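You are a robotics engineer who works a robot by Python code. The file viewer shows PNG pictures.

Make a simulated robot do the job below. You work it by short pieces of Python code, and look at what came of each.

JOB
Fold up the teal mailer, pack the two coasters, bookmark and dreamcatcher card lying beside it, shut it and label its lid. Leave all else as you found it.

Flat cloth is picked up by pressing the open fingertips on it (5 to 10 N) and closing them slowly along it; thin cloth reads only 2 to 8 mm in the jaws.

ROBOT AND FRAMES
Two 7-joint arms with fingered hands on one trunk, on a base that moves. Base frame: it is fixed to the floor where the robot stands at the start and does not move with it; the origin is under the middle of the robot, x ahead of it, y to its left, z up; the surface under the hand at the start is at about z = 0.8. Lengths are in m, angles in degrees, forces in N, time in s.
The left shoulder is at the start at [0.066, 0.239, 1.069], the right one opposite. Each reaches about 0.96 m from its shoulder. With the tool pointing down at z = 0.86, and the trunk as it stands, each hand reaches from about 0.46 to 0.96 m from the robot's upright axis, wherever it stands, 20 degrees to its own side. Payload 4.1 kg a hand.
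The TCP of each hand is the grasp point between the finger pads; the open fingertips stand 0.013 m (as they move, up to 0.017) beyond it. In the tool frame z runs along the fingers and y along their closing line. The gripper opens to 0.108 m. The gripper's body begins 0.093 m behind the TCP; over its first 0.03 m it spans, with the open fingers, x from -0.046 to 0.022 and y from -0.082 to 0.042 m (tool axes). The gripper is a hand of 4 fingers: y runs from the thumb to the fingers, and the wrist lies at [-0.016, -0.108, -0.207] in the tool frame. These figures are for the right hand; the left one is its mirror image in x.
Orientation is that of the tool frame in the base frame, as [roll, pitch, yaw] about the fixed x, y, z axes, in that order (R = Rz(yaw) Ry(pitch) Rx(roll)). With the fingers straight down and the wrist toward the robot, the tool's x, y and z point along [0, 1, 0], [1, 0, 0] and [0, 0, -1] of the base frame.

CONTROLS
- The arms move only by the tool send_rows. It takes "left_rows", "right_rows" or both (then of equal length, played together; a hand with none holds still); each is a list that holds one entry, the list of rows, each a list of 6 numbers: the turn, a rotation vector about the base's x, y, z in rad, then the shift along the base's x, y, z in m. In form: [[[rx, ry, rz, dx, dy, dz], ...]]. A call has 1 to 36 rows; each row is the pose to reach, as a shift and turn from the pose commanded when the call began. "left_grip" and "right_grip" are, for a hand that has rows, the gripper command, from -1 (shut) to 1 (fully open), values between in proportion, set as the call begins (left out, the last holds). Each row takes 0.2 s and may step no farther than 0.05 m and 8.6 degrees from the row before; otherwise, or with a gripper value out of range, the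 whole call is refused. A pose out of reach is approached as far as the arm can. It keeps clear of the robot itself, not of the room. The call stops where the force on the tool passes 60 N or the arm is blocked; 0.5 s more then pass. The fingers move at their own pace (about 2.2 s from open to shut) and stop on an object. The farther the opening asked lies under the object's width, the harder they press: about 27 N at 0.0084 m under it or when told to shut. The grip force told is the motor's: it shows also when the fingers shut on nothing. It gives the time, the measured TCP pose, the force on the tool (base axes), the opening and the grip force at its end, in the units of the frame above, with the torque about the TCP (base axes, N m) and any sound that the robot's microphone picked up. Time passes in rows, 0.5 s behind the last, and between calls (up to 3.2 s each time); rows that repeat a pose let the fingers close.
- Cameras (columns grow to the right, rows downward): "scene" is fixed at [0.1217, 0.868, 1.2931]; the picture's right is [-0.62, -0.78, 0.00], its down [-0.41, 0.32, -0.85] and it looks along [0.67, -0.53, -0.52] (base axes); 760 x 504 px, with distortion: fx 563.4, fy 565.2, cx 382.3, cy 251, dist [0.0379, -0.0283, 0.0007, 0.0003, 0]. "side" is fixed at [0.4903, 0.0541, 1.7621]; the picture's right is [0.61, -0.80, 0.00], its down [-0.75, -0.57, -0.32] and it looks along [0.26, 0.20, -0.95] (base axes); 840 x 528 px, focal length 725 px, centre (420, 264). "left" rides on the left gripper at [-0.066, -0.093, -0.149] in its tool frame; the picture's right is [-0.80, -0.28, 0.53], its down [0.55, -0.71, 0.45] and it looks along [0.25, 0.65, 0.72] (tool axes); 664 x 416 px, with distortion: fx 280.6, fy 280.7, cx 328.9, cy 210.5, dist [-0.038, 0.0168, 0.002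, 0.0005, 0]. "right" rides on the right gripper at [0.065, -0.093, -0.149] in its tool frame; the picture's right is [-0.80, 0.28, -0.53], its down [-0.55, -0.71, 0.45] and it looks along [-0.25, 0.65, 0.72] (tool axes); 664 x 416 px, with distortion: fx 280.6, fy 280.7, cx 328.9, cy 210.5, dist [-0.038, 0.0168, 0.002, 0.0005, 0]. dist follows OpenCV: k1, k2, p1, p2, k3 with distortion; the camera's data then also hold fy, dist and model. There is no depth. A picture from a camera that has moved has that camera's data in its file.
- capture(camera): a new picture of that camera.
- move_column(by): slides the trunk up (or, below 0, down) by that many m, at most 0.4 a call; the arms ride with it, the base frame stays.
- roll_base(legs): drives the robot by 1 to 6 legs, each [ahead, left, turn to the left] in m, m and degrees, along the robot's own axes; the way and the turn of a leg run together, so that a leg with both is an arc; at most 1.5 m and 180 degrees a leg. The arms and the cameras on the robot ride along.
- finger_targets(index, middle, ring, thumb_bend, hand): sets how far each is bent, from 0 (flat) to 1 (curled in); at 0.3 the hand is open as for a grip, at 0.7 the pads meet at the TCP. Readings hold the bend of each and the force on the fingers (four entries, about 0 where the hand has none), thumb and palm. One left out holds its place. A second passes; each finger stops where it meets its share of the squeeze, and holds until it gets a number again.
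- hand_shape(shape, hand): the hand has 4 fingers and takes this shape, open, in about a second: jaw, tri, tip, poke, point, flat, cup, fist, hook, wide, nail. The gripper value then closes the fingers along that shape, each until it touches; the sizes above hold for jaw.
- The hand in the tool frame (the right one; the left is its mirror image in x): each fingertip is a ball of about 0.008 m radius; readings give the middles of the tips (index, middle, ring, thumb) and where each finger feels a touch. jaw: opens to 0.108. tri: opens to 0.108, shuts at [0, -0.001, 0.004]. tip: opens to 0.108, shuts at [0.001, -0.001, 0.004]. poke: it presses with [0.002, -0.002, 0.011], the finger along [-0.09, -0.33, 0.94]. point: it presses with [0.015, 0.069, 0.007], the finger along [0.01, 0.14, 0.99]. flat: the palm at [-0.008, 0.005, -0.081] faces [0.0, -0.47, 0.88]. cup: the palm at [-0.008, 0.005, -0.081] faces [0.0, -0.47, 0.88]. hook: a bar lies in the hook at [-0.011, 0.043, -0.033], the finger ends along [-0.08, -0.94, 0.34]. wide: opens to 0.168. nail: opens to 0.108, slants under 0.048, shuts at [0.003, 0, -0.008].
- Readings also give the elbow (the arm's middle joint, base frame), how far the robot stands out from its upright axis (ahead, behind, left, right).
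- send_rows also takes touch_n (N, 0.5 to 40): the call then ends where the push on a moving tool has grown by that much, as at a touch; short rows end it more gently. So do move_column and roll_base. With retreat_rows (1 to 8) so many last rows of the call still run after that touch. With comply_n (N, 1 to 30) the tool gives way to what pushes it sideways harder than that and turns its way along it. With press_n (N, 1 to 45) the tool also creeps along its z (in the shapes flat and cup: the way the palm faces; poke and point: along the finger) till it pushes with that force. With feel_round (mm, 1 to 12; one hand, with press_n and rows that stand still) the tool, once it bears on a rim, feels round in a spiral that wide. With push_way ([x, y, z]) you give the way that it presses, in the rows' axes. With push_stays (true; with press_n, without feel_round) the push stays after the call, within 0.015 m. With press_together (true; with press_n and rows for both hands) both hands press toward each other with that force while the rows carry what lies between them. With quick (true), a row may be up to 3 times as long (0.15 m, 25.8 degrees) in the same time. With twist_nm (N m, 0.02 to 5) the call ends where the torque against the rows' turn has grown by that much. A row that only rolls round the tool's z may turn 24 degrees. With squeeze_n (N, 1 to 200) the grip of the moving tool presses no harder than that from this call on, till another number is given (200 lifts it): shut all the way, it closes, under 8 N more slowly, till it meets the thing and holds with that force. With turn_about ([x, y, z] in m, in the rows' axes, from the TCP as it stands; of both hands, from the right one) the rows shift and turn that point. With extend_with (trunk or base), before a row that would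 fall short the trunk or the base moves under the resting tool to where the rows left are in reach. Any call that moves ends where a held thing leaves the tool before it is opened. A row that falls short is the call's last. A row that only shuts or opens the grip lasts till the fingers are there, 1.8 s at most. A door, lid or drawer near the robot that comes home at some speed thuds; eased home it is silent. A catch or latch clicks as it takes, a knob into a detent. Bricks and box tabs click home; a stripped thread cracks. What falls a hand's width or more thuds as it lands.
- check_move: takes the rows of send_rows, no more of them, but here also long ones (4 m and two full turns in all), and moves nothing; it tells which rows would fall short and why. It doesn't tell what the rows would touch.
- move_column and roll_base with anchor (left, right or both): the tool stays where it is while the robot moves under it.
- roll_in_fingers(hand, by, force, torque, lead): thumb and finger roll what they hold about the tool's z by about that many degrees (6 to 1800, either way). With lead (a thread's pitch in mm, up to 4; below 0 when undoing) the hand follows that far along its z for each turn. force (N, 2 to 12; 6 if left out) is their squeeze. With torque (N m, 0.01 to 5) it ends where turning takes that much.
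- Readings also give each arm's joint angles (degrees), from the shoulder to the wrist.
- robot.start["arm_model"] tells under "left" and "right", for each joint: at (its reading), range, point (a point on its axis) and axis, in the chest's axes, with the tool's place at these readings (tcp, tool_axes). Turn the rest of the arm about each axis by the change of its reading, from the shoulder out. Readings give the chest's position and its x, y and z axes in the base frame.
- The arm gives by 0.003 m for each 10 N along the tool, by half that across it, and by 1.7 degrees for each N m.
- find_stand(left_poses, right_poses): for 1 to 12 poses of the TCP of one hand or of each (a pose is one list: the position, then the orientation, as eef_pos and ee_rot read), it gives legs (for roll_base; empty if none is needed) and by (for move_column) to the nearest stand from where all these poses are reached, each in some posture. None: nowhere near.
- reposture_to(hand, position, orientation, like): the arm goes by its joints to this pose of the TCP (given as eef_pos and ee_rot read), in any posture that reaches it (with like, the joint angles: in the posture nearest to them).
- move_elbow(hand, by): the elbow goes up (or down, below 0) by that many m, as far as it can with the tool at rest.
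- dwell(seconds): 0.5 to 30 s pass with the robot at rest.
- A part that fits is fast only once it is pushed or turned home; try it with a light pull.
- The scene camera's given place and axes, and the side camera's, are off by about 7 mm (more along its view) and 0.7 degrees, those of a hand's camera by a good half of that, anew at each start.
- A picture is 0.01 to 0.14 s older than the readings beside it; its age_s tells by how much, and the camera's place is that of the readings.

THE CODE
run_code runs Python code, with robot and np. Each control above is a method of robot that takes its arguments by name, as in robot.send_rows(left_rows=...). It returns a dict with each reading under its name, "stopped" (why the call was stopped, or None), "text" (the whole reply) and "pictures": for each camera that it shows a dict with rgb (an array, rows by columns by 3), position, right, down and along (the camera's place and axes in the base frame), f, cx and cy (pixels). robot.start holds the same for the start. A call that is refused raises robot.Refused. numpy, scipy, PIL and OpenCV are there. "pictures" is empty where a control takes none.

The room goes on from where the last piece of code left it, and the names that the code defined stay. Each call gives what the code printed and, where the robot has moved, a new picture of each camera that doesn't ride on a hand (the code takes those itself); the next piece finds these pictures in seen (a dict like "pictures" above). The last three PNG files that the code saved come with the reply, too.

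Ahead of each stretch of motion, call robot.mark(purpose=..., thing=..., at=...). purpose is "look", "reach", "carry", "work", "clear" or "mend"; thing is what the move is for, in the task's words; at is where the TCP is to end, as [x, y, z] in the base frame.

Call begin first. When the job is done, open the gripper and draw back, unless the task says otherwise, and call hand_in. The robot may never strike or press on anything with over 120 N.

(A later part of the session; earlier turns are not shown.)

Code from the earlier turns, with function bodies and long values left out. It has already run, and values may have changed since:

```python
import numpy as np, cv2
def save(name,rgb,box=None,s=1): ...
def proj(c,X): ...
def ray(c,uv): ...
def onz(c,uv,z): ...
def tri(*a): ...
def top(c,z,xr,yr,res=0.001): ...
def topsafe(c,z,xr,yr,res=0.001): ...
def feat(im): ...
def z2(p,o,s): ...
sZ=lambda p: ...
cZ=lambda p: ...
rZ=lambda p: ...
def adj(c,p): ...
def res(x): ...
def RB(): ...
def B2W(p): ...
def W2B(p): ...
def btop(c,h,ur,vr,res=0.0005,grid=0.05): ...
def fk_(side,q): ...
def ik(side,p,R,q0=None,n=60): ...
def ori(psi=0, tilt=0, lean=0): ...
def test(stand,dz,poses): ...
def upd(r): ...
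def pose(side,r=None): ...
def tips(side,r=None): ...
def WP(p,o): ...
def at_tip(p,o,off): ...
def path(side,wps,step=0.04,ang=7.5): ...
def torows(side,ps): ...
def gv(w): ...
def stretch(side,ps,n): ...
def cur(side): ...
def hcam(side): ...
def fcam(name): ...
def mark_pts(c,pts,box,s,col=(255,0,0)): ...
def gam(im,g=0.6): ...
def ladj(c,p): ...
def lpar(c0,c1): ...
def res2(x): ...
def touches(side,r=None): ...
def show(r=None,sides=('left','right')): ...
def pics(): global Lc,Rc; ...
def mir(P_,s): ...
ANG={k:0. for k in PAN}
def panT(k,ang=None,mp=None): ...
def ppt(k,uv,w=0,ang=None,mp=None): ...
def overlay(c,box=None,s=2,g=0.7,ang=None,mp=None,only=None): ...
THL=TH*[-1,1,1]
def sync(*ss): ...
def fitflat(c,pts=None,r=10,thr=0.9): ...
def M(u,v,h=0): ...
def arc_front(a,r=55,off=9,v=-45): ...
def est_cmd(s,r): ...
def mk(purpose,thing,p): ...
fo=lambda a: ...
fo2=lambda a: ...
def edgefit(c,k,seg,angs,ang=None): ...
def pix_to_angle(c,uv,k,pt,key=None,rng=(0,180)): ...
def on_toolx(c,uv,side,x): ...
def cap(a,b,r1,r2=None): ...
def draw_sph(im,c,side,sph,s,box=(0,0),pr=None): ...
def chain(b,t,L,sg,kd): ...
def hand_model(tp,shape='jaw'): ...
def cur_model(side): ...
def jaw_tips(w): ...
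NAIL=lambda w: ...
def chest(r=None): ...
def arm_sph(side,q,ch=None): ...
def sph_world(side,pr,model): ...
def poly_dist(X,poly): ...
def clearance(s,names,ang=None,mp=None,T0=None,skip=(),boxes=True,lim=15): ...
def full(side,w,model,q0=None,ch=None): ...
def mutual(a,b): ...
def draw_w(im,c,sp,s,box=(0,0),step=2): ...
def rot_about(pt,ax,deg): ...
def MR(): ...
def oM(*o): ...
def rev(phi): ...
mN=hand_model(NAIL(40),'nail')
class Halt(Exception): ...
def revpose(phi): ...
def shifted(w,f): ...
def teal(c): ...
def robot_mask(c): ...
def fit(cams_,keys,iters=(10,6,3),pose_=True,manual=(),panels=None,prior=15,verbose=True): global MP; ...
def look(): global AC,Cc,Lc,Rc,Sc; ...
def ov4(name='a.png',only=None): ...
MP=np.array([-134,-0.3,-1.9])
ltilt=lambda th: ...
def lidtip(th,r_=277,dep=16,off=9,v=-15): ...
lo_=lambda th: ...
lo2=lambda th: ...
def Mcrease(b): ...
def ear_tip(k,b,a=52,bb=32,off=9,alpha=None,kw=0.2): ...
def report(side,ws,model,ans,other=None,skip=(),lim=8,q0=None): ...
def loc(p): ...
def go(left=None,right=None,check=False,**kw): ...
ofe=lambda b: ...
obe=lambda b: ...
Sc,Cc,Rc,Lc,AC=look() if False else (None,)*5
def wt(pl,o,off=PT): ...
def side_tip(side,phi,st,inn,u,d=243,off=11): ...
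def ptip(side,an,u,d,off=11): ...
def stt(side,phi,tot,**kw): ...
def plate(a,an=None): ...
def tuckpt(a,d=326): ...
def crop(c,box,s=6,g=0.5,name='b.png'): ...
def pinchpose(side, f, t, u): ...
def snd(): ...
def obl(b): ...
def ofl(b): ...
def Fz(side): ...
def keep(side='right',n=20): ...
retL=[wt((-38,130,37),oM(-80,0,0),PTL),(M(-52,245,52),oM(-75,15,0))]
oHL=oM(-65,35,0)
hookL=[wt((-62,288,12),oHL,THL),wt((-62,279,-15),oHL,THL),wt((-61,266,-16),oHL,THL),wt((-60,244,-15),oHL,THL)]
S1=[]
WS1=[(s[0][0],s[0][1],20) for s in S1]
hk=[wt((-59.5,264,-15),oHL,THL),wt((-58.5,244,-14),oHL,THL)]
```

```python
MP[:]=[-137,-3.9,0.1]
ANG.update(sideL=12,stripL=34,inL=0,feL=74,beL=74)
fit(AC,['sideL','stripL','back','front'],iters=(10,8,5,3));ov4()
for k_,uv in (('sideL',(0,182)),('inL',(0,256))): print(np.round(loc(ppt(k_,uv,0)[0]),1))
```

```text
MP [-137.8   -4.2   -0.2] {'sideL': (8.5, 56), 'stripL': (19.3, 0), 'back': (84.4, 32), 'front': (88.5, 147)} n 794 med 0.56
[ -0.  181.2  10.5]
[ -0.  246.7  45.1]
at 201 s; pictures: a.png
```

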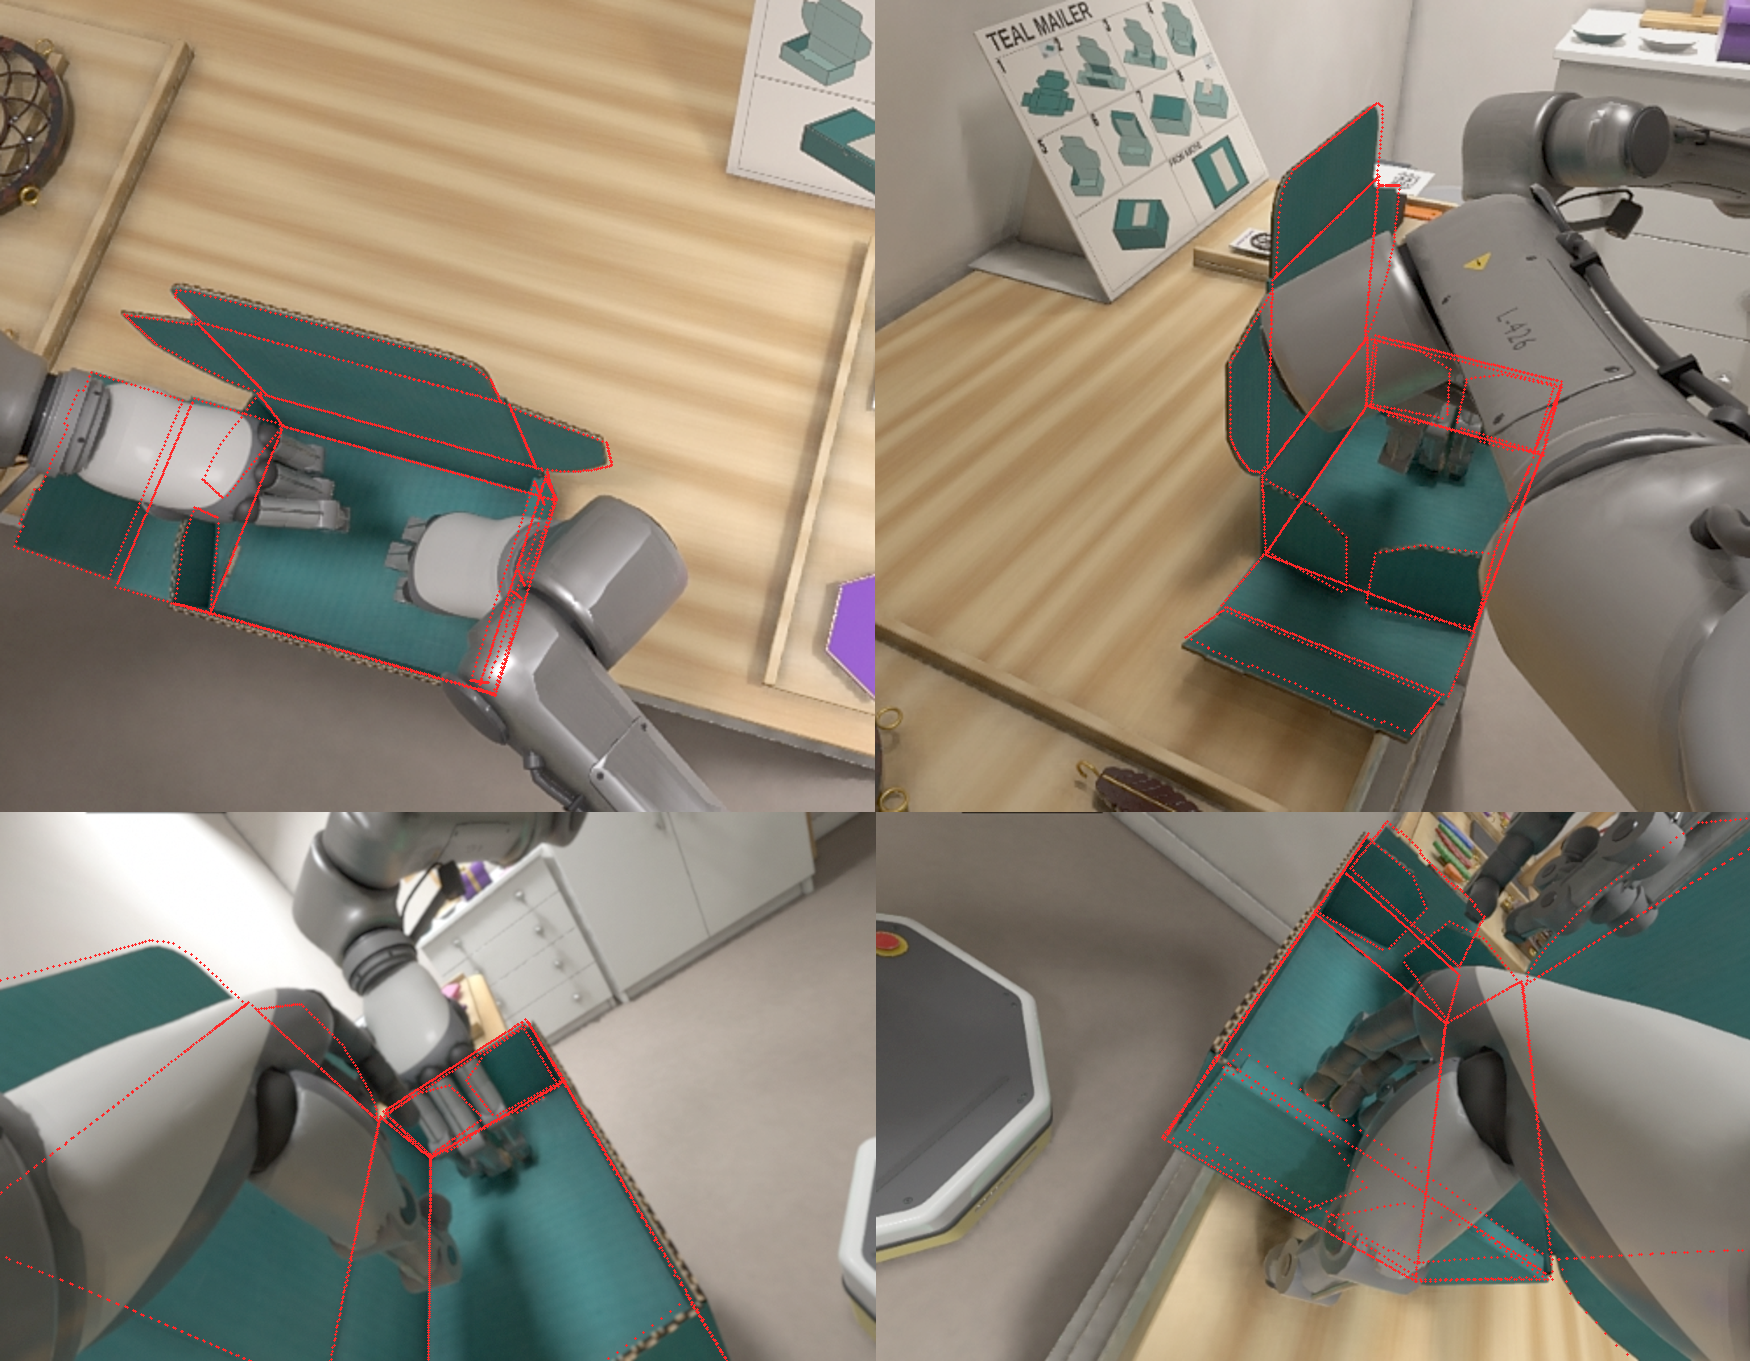

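```python
ANG.update(sideL=8.5,stripL=18,inL=0,feL=74,beL=74)
wW=100; jtW=np.array(jaw_tips(wW)); mJW=hand_model(jaw_tips(wW)); TW=jtW[3]*[-1,1,1]
UT=-14
def thw(v,h,ps,tl): return at_tip(M(UT,v,h),oM(-ps,tl,0),TW)
def onwall(phi,d,n):
    a=np.radians(phi); return 111+d*np.cos(a)+n*np.sin(a), d*np.sin(a)-n*np.cos(a)
outL=[(M(-8,90,115),oM(-82,28,0)),(M(-12,215,108),oM(-78,42,0))]
app=[thw(280,58,76,48),thw(262,34,76,52),thw(228,17,76,52),thw(198,7.5,76,52)]
push=[];pA=[]
for phi,d,n,tl in [(18,78,12.5,52),(28,73,12.5,50),(38,69,12,48),(48,65,11.5,46),(60,62,11,43),(72,61,11,41),(83,61,11,39),(92,61,11,38)]:
    push.append(thw(*onwall(phi,d,n),76+phi*0.08,tl)); pA.append(dict(ANG,sideL=phi,stripL=20,feL=max(74,min(90,70+phi*.25)),beL=max(74,min(90,70+phi*.25))))
othR=full('right',cur('right'),cur_model('right'))
report('left',outL,mN,[ANG]*2,other=othR,lim=15)
report('left',outL[-1:]+app+push,mJW,[ANG]*5+pA,other=othR,lim=10)
go(left=outL+app+push,check=True)
```

```text
0 [-146   86  115] {} ('index', 'middle', 108) [117 -31 -56] 
1 [-149  211  108] {} ('indextip', 'middle', 224) [100 -53 -89] 
0 [-149  211  108] {} ('indextip', 'middle', 200) [100 -53 -89] 
1 [-148  239  102] {} ('indextip', 'middle', 229) [ 93 -60 -96] 
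2 [-149  224   81] {'thumbtip/inL': 7} ('indextip', 'middle', 211) [ 89 -62 -99] 
3 [-149  190   64] {'thumb/inL': -11, 'thumbtip/inL': -3} ('indextip', 'middle', 173) [  90  -59 -100] 
4 [-149  160   54] {'thumbtip/sideL': 7, 'thumbtip/stripL': 1, 'thumb/inL': -12, 'thumbtip/inL': -8, 'thumbtip/table': 2} ('indextip', 'middle', 141) [ 92 -55 -99] 
5 [-150  151   59] {'thumbtip/sideL': 4, 'thumb/stripL': 6, 'thumbtip/stripL': 1, 'thumb/inL': -14, 'thumbtip/inL': -1, 'thumbtip/table': 7} ('indextip', 'middle', 135) [ 93 -55 -99] 
6 [-150  142   69] {'thumb/sideL': 10, 'thumbtip/sideL': 2, 'thumb/stripL': 3, 'thumbtip/stripL': 0, 'thumb/inL': -12, 'thumbtip/inL': -1} ('indextip', 'middle', 128) [ 96 -52 -96] 
7 [-151  132   77] {'thumb/sideL': 7, 'thumbtip/sideL': 0, 'thumb/stripL': 1, 'thumbtip/stripL': -1, 'thumb/inL': -2, 'thumbtip/inL': -1, 'palm/inL': 8} ('indextip', 'middle', 121) [ 99 -49 -93] 
8 [-151  120   83] {'thumb/sideL': 5, 'thumbtip/sideL': -1, 'thumb/stripL': 0, 'thumbtip/stripL': -1, 'thumb/inL': -1, 'thumbtip/inL': 0, 'palm/inL': 4} ('indextip', 'middle', 113) [102 -46 -90] 
9 [-151  107   89] {'thumb/sideL': 4, 'thumbtip/sideL': -1, 'thumb/stripL': 1, 'thumbtip/stripL': 0, 'thumb/inL': 1, 'thumbtip/inL': 1, 'palm/inL': 3} ('indextip', 'middle', 101) [105 -42 -85] 
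10 [-152   94   94] {'thumb/sideL': 6, 'thumbtip/sideL': 0, 'thumb/stripL': 4, 'thumbtip/stripL': 1, 'thumb/inL': 4, 'thumbtip/inL': 4, 'palm/inL': 6} ('indextip', 'middle', 91) [108 -40 -82] 
11 [-152   82   97] {'thumbtip/feL': 8, 'thumb/sideL': 8, 'thumbtip/sideL': 0, 'thumb/stripL': 7, 'thumbtip/stripL': 2, 'thumb/inL': 8, 'thumbtip/inL': 7} ('indextip', 'middle', 80) [110 -37 -78] 
12 [-153   72   99] {'thumbtip/feL': 0, 'thumb/sideL': 10, 'thumbtip/sideL': 0, 'thumb/stripL': 10, 'thumbtip/stripL': 4, 'index/inL': 10, 'thumbtip/inL': 9} ('indextip', 'middle', 71) [111 -36 -76] 
18 rows: every row is in reach
at 201 s; pictures: scene, side
```

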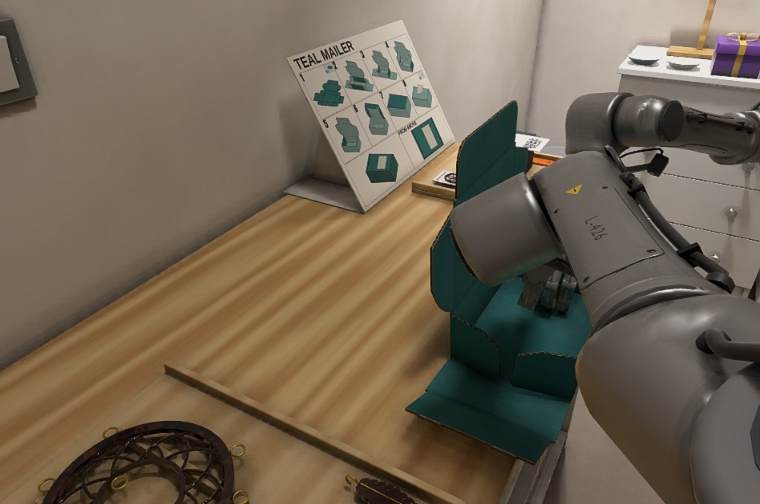

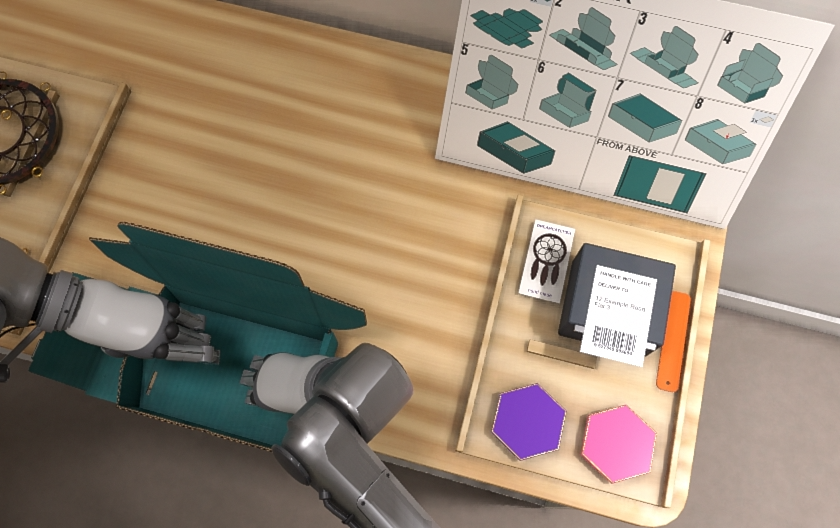

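```python
app=[thw(280,58,76,48),thw(262,34,76,52),thw(232,19,76,52),thw(208,12,76,52)]
push=[];pA=[]
for phi,tot,tl in [(16,28,52),(26,30,50),(36,30,48),(48,28,46),(60,26,43),(72,26,41),(83,26,39),(92,26,38)]:
    an=dict(ANG,sideL=phi,stripL=tot,inL=0,feL=max(74,min(90,70+phi*.25)),beL=max(74,min(90,70+phi*.25)))
    p_=ptip('L',an,UT,195,11.5); print(np.round(loc(p_)),end=' ')
    push.append(at_tip(p_,oM(-(76+phi*0.08),tl,0),TW)); pA.append(an)
print()
report('left',app+push,mJW,[ANG]*4+pA,other=othR,lim=10)
go(left=outL+app+push,check=True)
```

```text
[-14. 197.  20.] [-14. 192.  35.] [-14. 184.  49.] [-14. 173.  63.] [-14. 159.  74.] [-14. 143.  82.] [-14. 126.  87.] [-14. 113.  88.] 
0 [-148  239  102] {} ('indextip', 'middle', 229) [ 93 -60 -95] 
1 [-149  224   81] {'thumbtip/inL': 7} ('indextip', 'middle', 211) [ 89 -62 -99] 
2 [-149  194   66] {'thumb/inL': -10, 'thumbtip/inL': -3} ('indextip', 'middle', 177) [ 90 -59 -99] 
3 [-149  170   59] {'thumb/inL': -12, 'thumbtip/inL': -8, 'thumbtip/table': 7} ('indextip', 'middle', 152) [ 92 -56 -99] 
4 [-150  159   67] {'thumbtip/sideL': 8, 'thumbtip/stripL': 2, 'thumb/inL': -12, 'thumbtip/inL': -2} ('indextip', 'middle', 145) [ 93 -56 -98] 
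5 [-150  152   81] {'thumbtip/sideL': 8, 'thumbtip/stripL': 2, 'thumb/inL': -1, 'thumbtip/inL': 0} ('indextip', 'middle', 143) [ 97 -53 -94] 
6 [-151  143   93] {'thumbtip/sideL': 8, 'thumbtip/stripL': 2, 'thumb/inL': 2, 'thumbtip/inL': 0} ('indextip', 'middle', 139) [101 -50 -91] 
7 [-151  130  105] {'thumbtip/sideL': 8, 'thumbtip/stripL': 2, 'thumb/inL': 5, 'thumbtip/inL': 1} ('indextip', 'middle', 132) [104 -46 -88] 
8 [-151  114  114] {'thumbtip/sideL': 8, 'thumbtip/stripL': 2, 'thumb/inL': 8, 'thumbtip/inL': 1} ('indextip', 'middle', 119) [108 -42 -83] 
9 [-152   96  121] {'thumbtip/sideL': 8, 'thumbtip/stripL': 2, 'thumbtip/inL': 1} ('indextip', 'middle', 106) [111 -39 -78] 
10 [-152   79  124] {'thumbtip/sideL': 8, 'thumbtip/stripL': 2, 'thumbtip/inL': 1} ('indextip', 'middle', 91) [113 -36 -74] 
11 [-153   64  125] {'thumbtip/sideL': 8, 'thumbtip/stripL': 2, 'thumbtip/inL': 0} ('indextip', 'middle', 79) [114 -34 -71] 
18 rows: every row is in reach
at 201 s; pictures: scene, side
```

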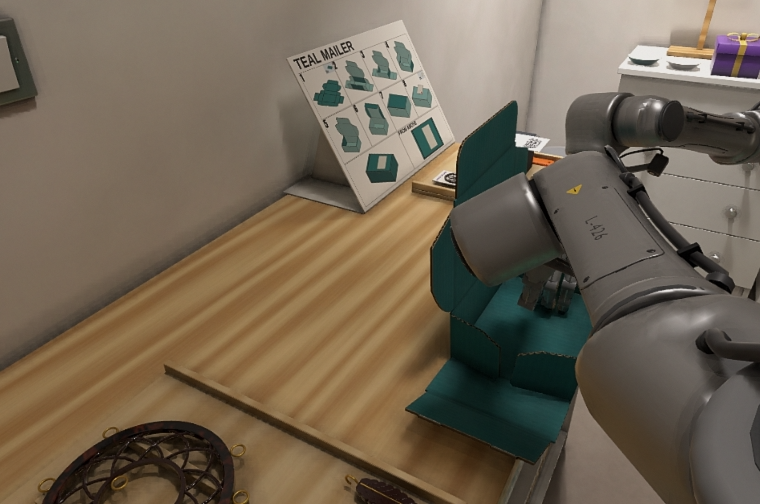

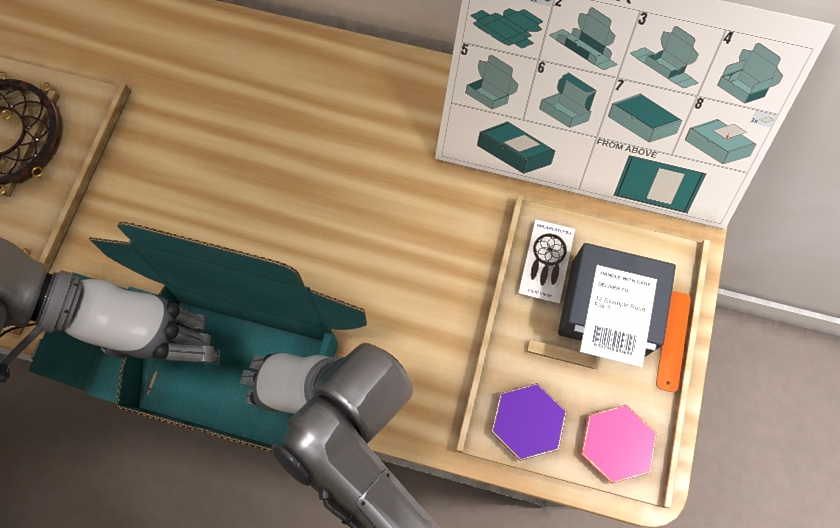

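```python
mk("mend","left side wall of the mailer, after it slipped off the thumb",push[3][0])
go(left=outL,quiet=True)
upd(robot.hand_shape(shape='jaw',hand='left'))
keep()
go(left=app[:2]+[(w[0],w[1],15) for w in app[2:]+push[:1]],lg=wW)
try:
    go(left=[(w[0],w[1],6) for w in push[1:4]],touch_n=5)
except Halt as e: print('halt',e)
show()
look(); ANG.update(pA[3]); fit(AC,['sideL','stripL','back','front']);ov4()
```

```text
t 206.2 stopped: None
  left tcp [-149.4  160.1   67.6] ori [-77.5  52.3   0.3] F [ 0.2  0.7 -0.4] w 0.1025 gf 0.0 jaw ff [0.0, 0.0, 0.1, 0.0, 0.5, 0.1]
     tips [[-149, 122, 106], [-131, 125, 111], [-114, 131, 112], [-150, 194, 20]] touch [None, None, None, [-169.4, 224.3, 79.5]] q [8, 48, -17, 95, 138, -58, -92]
t 208.6 stopped: None
  left tcp [-150.9  133.   105. ] ori [-80.2  46.1   0.4] F [ 1.1  2.4 -0.8] w 0.1022 gf 0.0 jaw ff [0.1, 0.0, 0.0, 0.1, 2.0, 0.0]
     tips [[-152, 91, 140], [-134, 92, 144], [-116, 98, 146], [-150, 170, 64]] touch [None, None, None, [-150.5, 162.2, 63.8]] q [12, 54, -23, 106, 134, -50, -82]
t 208.6 stopped: None
  left tcp [-150.9  133.   105. ] ori [-80.2  46.1   0.4] F [ 1.1  2.4 -0.8] w 0.1022 gf 0.0 jaw ff [0.1, 0.0, 0.0, 0.1, 2.0, 0.0]
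     tips [[-152, 91, 140], [-134, 92, 144], [-116, 98, 146], [-150, 170, 64]] touch [None, None, None, [-150.5, 162.2, 63.8]] q [12, 54, -23, 106, 134, -50, -82]
  right tcp [-151.7  -94.9   15.3] ori [89.3 -2.7 -1. ] F [-1.4 -2.8 19.7] w 0.074 gf 0.1 jaw ff [0.0, 19.8, 0.0, 0.1, 0.0, 0.1]
     tips [[-160, -50, 10], [-142, -50, 9], [-124, -49, 14], [-147, -141, 15]] touch [None, [-143.2, -51.2, 1.2], None, None] q [29, 28, -44, 110, 59, -76, -31]
MP [-136.7   -3.6    0. ] {'sideL': (43.1, 70), 'stripL': (43.5, 5), 'back': (83.0, 19), 'front': (87.7, 147)} n 1000 med 0.69
at 209 s; pictures: scene, side, a.png
```

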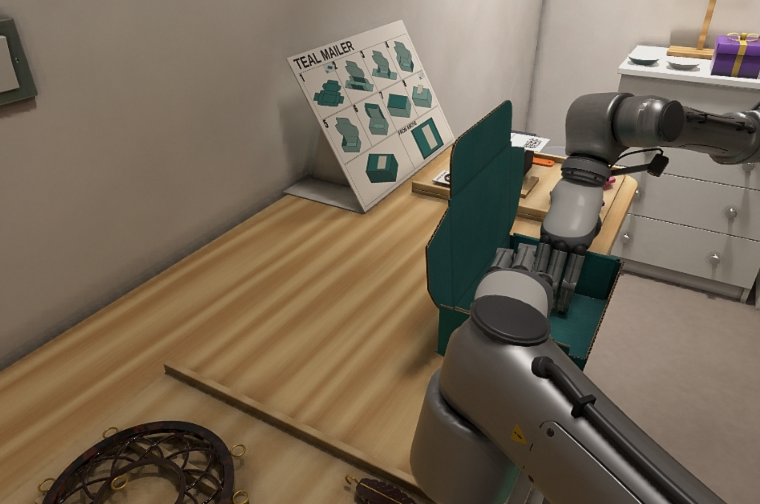

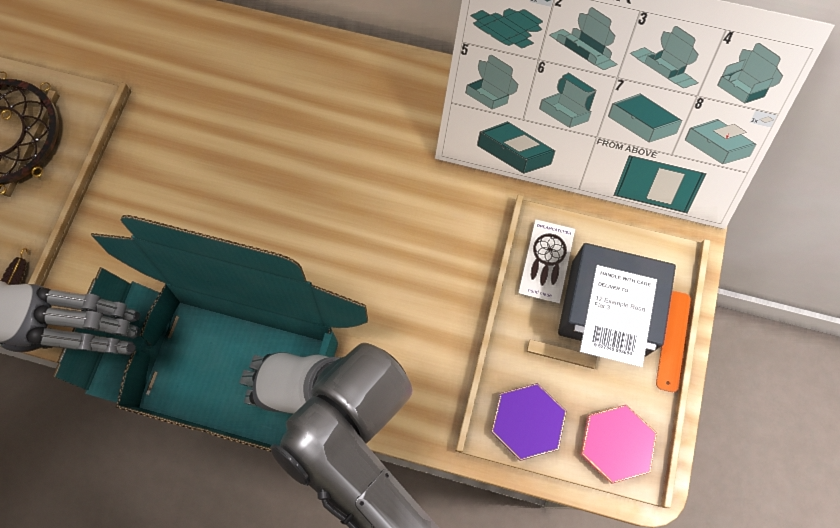

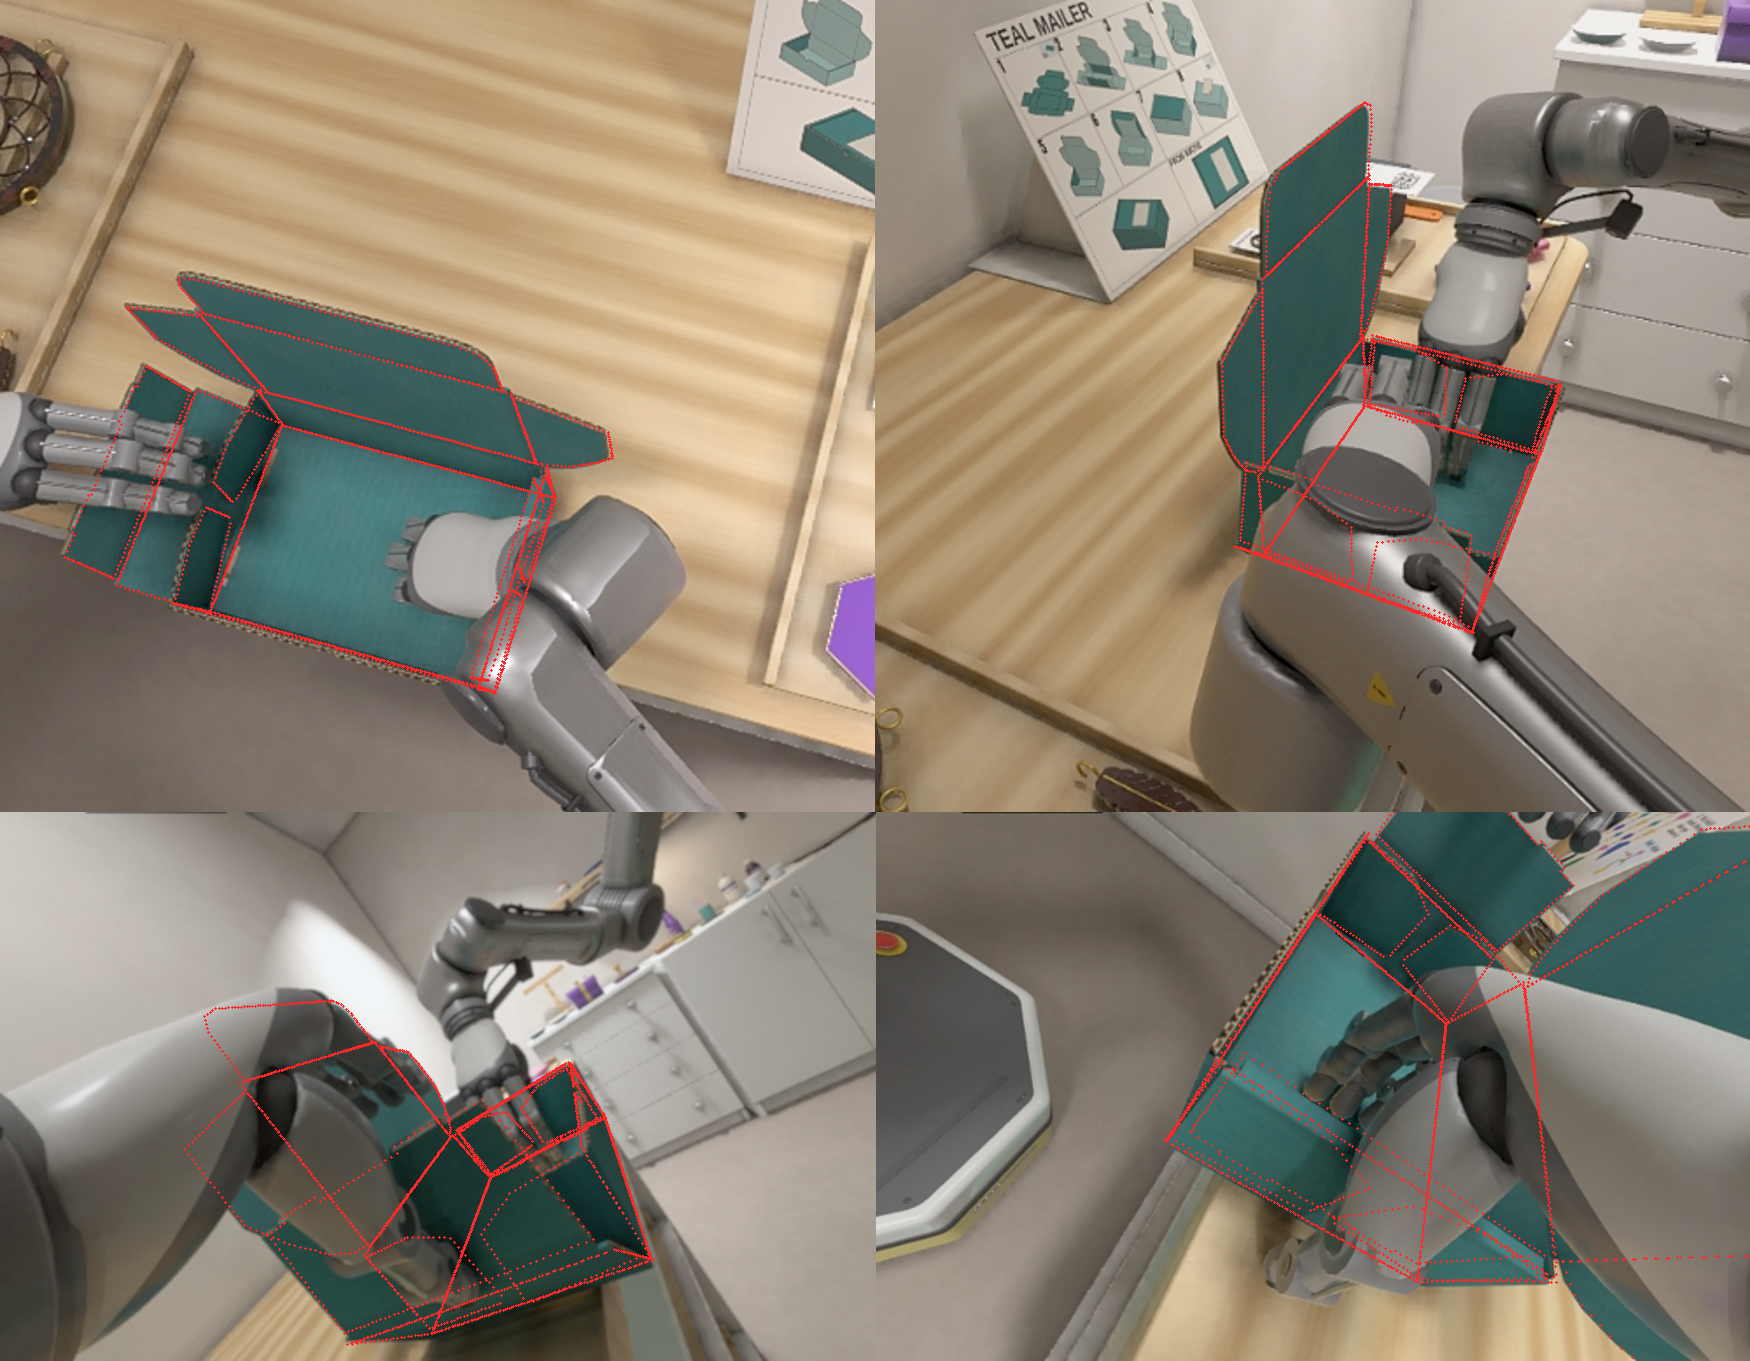

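```python
push2=[];pA2=[]
for phi,tot,d,tl in [(58,40,198,45),(71,38,199,44),(82,38,200,43),(91,40,201,42),(91,56,201,42),(91,72,201,42)]:
    an=dict(ANG,sideL=phi,stripL=tot,inL=0,feL=90,beL=90)
    p_=ptip('L',an,UT+phi*0.06,d,11); print(np.round(loc(p_)),end=' ')
    push2.append(at_tip(p_,oM(-(78+phi*0.1),tl,0),TW)); pA2.append(an)
print()
report('left',push2,mJW,pA2,other=othR,lim=10)
mk("work","left side wall of the mailer",push2[-1][0])
go(left=[(w[0],w[1],12) for w in push2[:4]]+[(w[0],w[1],4) for w in push2[4:]])
show()
look(); ANG.update(pA2[-1]); fit(AC,['sideL','stripL','back','front']);ov4()
```

```text
[-11. 157.  78.] [-10. 139.  87.] [ -9. 121.  91.] [ -9. 106.  93.] [ -9. 100.  91.] [-9. 95. 87.] 
0 [-149  115  120] {'thumbtip/stripL': 4, 'thumbtip/inL': 0} ('indextip', 'middle', 124) [106 -51 -79] 
1 [-150   96  128] {'thumbtip/stripL': 4, 'thumbtip/inL': 0} ('indextip', 'middle', 112) [108 -50 -76] 
2 [-150   77  132] {'thumbtip/stripL': 5, 'thumbtip/inL': 0} ('indextip', 'middle', 99) [109 -48 -73] 
3 [-150   61  133] {'thumbtip/stripL': 6, 'thumbtip/inL': 0} ('middletip', 'middle', 86) [110 -46 -71] 
4 [-150   55  131] {'thumbtip/stripL': 6, 'thumbtip/inL': 0} ('middletip', 'middle', 81) [110 -46 -71] 
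5 [-150   50  127] {'thumbtip/stripL': 6, 'thumbtip/inL': 0} ('middletip', 'middle', 75) [110 -45 -70] 
t 211.7 stopped: None
  left tcp [-148.8   51.6  129.9] ori [-87.2  41.2   0.3] F [-0.9  5.4  4.1] w 0.1019 gf 0.0 jaw ff [0.0, 0.0, 0.0, 0.0, 6.1, 0.0]
     tips [[-155, 7, 161], [-137, 6, 165], [-118, 9, 167], [-144, 95, 89]] touch [None, None, None, [-147.0, 97.0, 78.7]] q [24, 53, -35, 111, 124, -44, -69]
t 211.7 stopped: None
  left tcp [-148.8   51.6  129.9] ori [-87.2  41.2   0.3] F [-0.9  5.4  4.1] w 0.1019 gf 0.0 jaw ff [0.0, 0.0, 0.0, 0.0, 6.1, 0.0]
     tips [[-155, 7, 161], [-137, 6, 165], [-118, 9, 167], [-144, 95, 89]] touch [None, None, None, [-147.0, 97.0, 78.7]] q [24, 53, -35, 111, 124, -44, -69]
  right tcp [-151.6  -95.3   15.6] ori [89.3 -2.7 -0.9] F [-1.  -3.7 20.6] w 0.0758 gf 0.1 jaw ff [4.9, 15.6, 0.0, 0.0, 0.1, 0.0]
     tips [[-160, -50, 8], [-142, -50, 10], [-124, -50, 14], [-146, -141, 16]] touch [[-164.4, -46.4, 0.2], [-141.8, -50.2, 0.6], None, None] q [29, 28, -44, 110, 59, -76, -31]
MP [-137.8   -4.5   -0. ] {'sideL': (86.6, 44), 'stripL': (122.5, 15), 'back': (82.7, 23), 'front': (88.8, 108)} n 708 med 0.49
at 212 s; pictures: scene, side, a.png
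```

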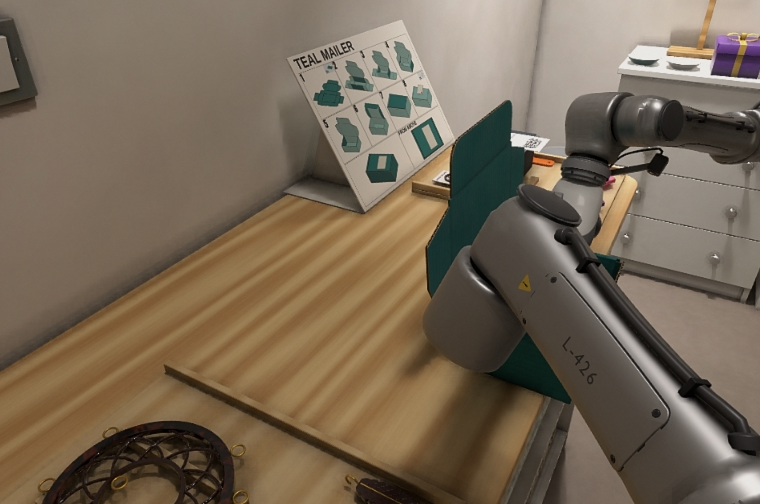

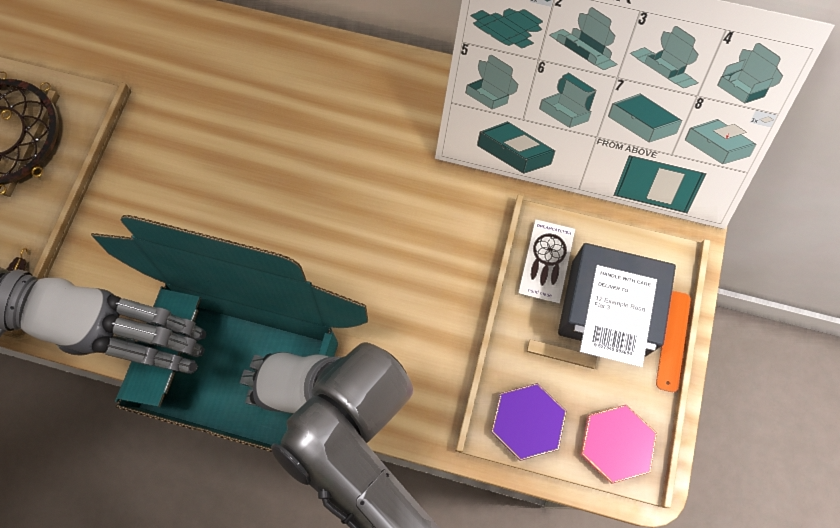

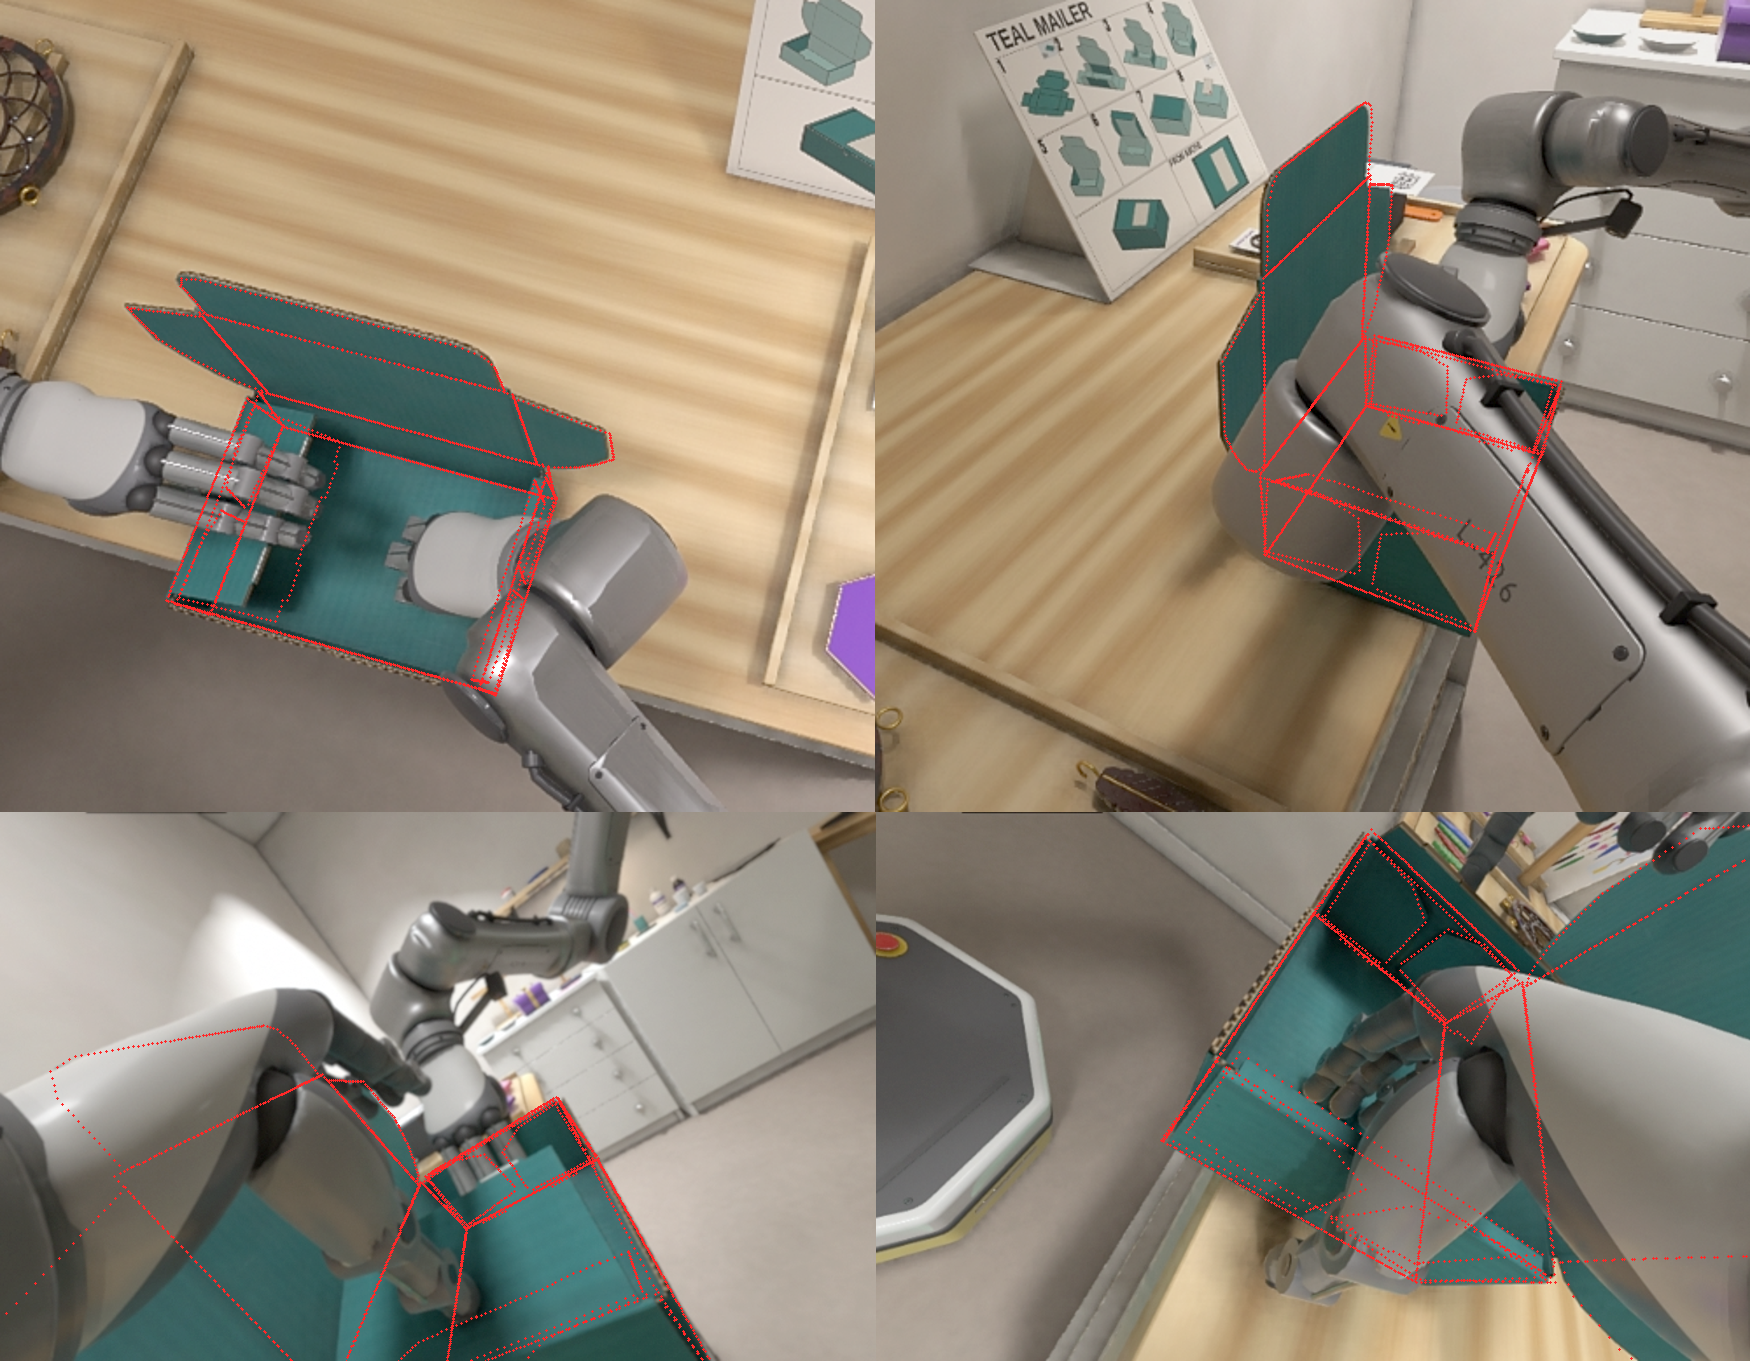

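```python
MP[:]=[-137.3,-4.2,0]
# side camera: front tip corner of the inner panel seen at about (162,403)
def best(side,pix,cam,uv,phis=(88,90,92,94),tots=np.arange(20,120,1.)):
    out=[]
    for ph in phis:
        b=[]
        for t in tots:
            an=dict(ANG); an['side'+side]=ph; an['strip'+side]=min(t,90); an['in'+side]=max(0,t-90)
            P_=B2W(ppt('in'+side,uv,-2,an)[0]/1000)
            b.append(np.linalg.norm(np.array(proj(cam,P_)).ravel()[:2]-pix))
        out.append((ph,tots[np.argmin(b)],round(min(b),1)))
    return out
sdc=[c for c in (Sc,Cc) if c['rgb'].shape[1]==840][0]
crop(sdc,(105,270,225,420),7,0.6,'b.png')
for t in (55,65,75):
    an=dict(ANG,sideL=92,stripL=t,inL=0)
    print(t,[np.round(np.array(proj(c,B2W(ppt('inL',(-68,256),-2,an)[0]/1000))).ravel()[:2],1) for c in (sdc,Lc)])
crop(Lc,(330,220,530,416),5,0.6,'c.png')
```

```text
55 [array([157.4, 406.8]), array([409.8, 238.5])]
65 [array([165.9, 409.5]), array([418.1, 248.4])]
75 [array([172.8, 411.7]), array([427. , 259.9])]
at 212 s; pictures: b.png, c.png
```

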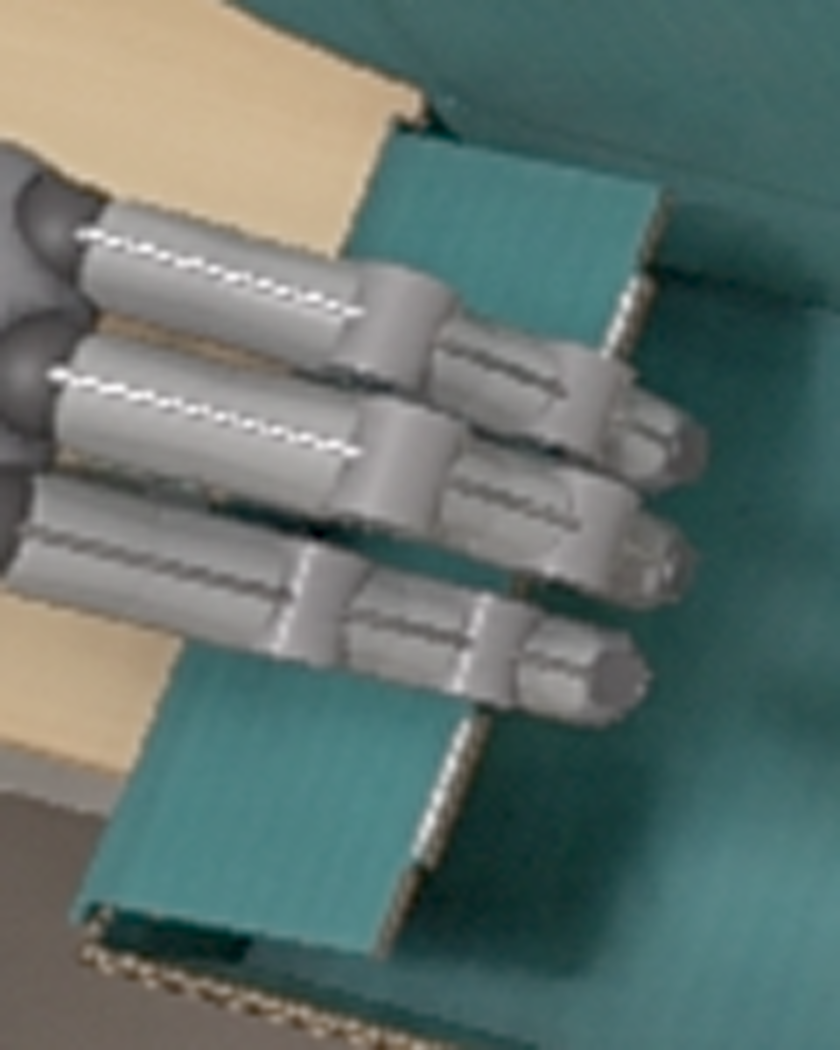

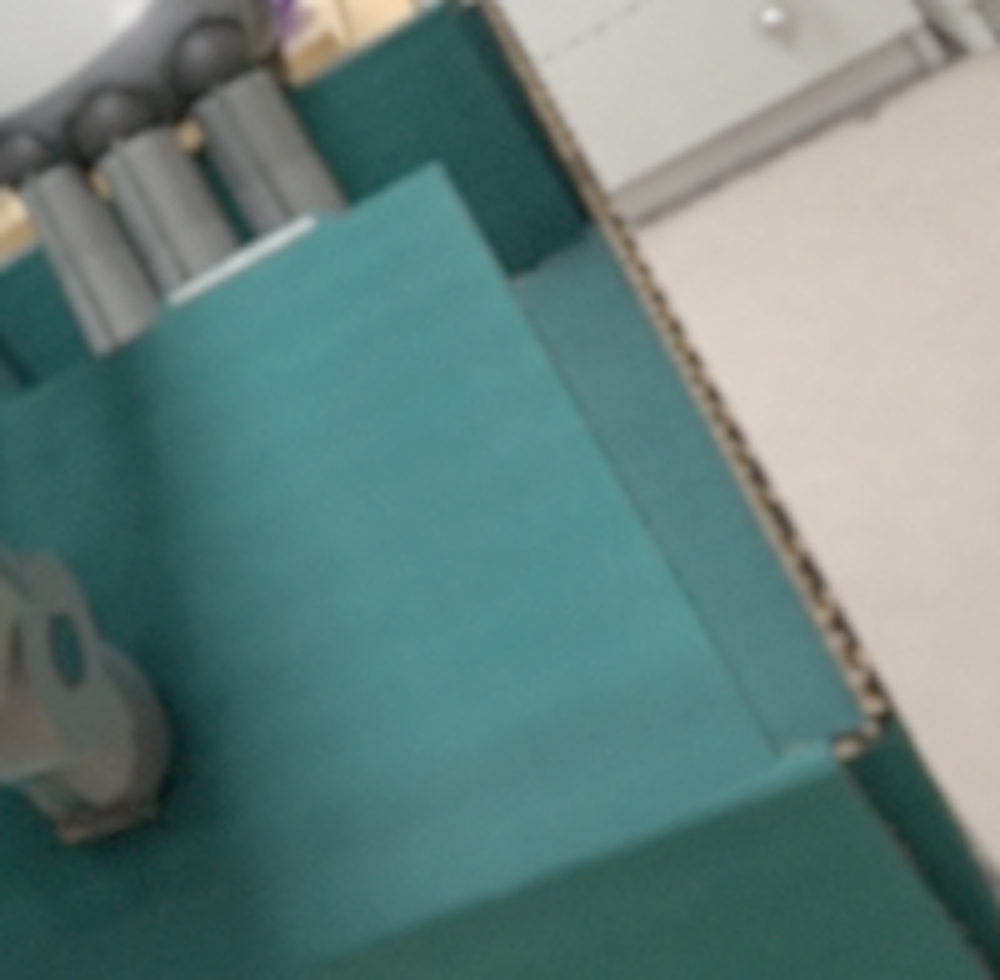

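```python
ANG.update(sideL=91.5,stripL=62,inL=0,feL=90,beL=90,back=83,front=87)
def FOL(w): j=np.array(jaw_tips(w)); return np.array([10,j[1][1],4.])
def TOL(w): return np.array(jaw_tips(w))[3]*[-1,1,1]
UL=-9
cl1=at_tip(M(UL-1,97,89),oM(-88,41,0),TOL(30))
print('fingers',np.round(loc(cl1[0]+cl1[1]@FOL(30))),'move',np.linalg.norm(cl1[0]-cur('left')[0]))
cl2=at_tip(M(UL-1,97,89),oM(-89,28,0),TOL(30)); print(np.round(loc(cl2[0]+cl2[1]@FOL(30))))
cl3=at_tip(M(UL+8,59,102),oM(-90,8,0),FOL(30)); print(np.round(loc(cl3[0]+cl3[1]@TOL(30))))
m30=hand_model(jaw_tips(30))
report('left',[cl1,cl2,cl3],m30,[ANG,ANG,dict(ANG,stripL=68)],other=othR,lim=10)
d_=np.linalg.norm(cl1[0]-cur('left')[0])
mk("work","left inner wall of the mailer",cl3[0])
go(left=[(cl1[0],cl1[1],d_/6.9)],lg=30,squeeze_n=200)
look(); ov4()
```

```text
fingers [  0.  61. 118.] move 33.819512333759
[ -0.  55. 109.]
[-10. 105.  97.]
0 [-148   77  106] {'thumbtip/stripL': 6, 'thumbtip/inL': 0} ('middletip', 'middle', 93) [106 -50 -75] 
1 [-148   73  102] {'thumbtip/stripL': 6, 'indextip/inL': 0, 'middletip/inL': 0, 'ringtip/inL': 4, 'thumbtip/inL': 0} ('middletip', 'middle', 84) [112 -44 -60] 
2 [-148   78  103] {'indextip/inL': 1, 'middle/inL': 9, 'middletip/inL': 1, 'ringtip/inL': 5} ('middle', 'middle', 77) [120 -46 -34] 
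t 213.6 stopped: None
  left tcp [-145.9   76.7  106.9] ori [-88.   40.9  -0.1] F [-1.2  0.7  3.6] w 0.0293 gf 0.1 jaw ff [0.0, 0.0, 0.0, 0.1, 2.7, 0.0]
     tips [[-152, 59, 116], [-135, 58, 118], [-118, 60, 121], [-146, 89, 93]] touch [None, None, None, [-150.0, 84.0, 85.3]] q [22, 52, -32, 106, 127, -50, -74]
at 214 s; pictures: scene, side, a.png
```

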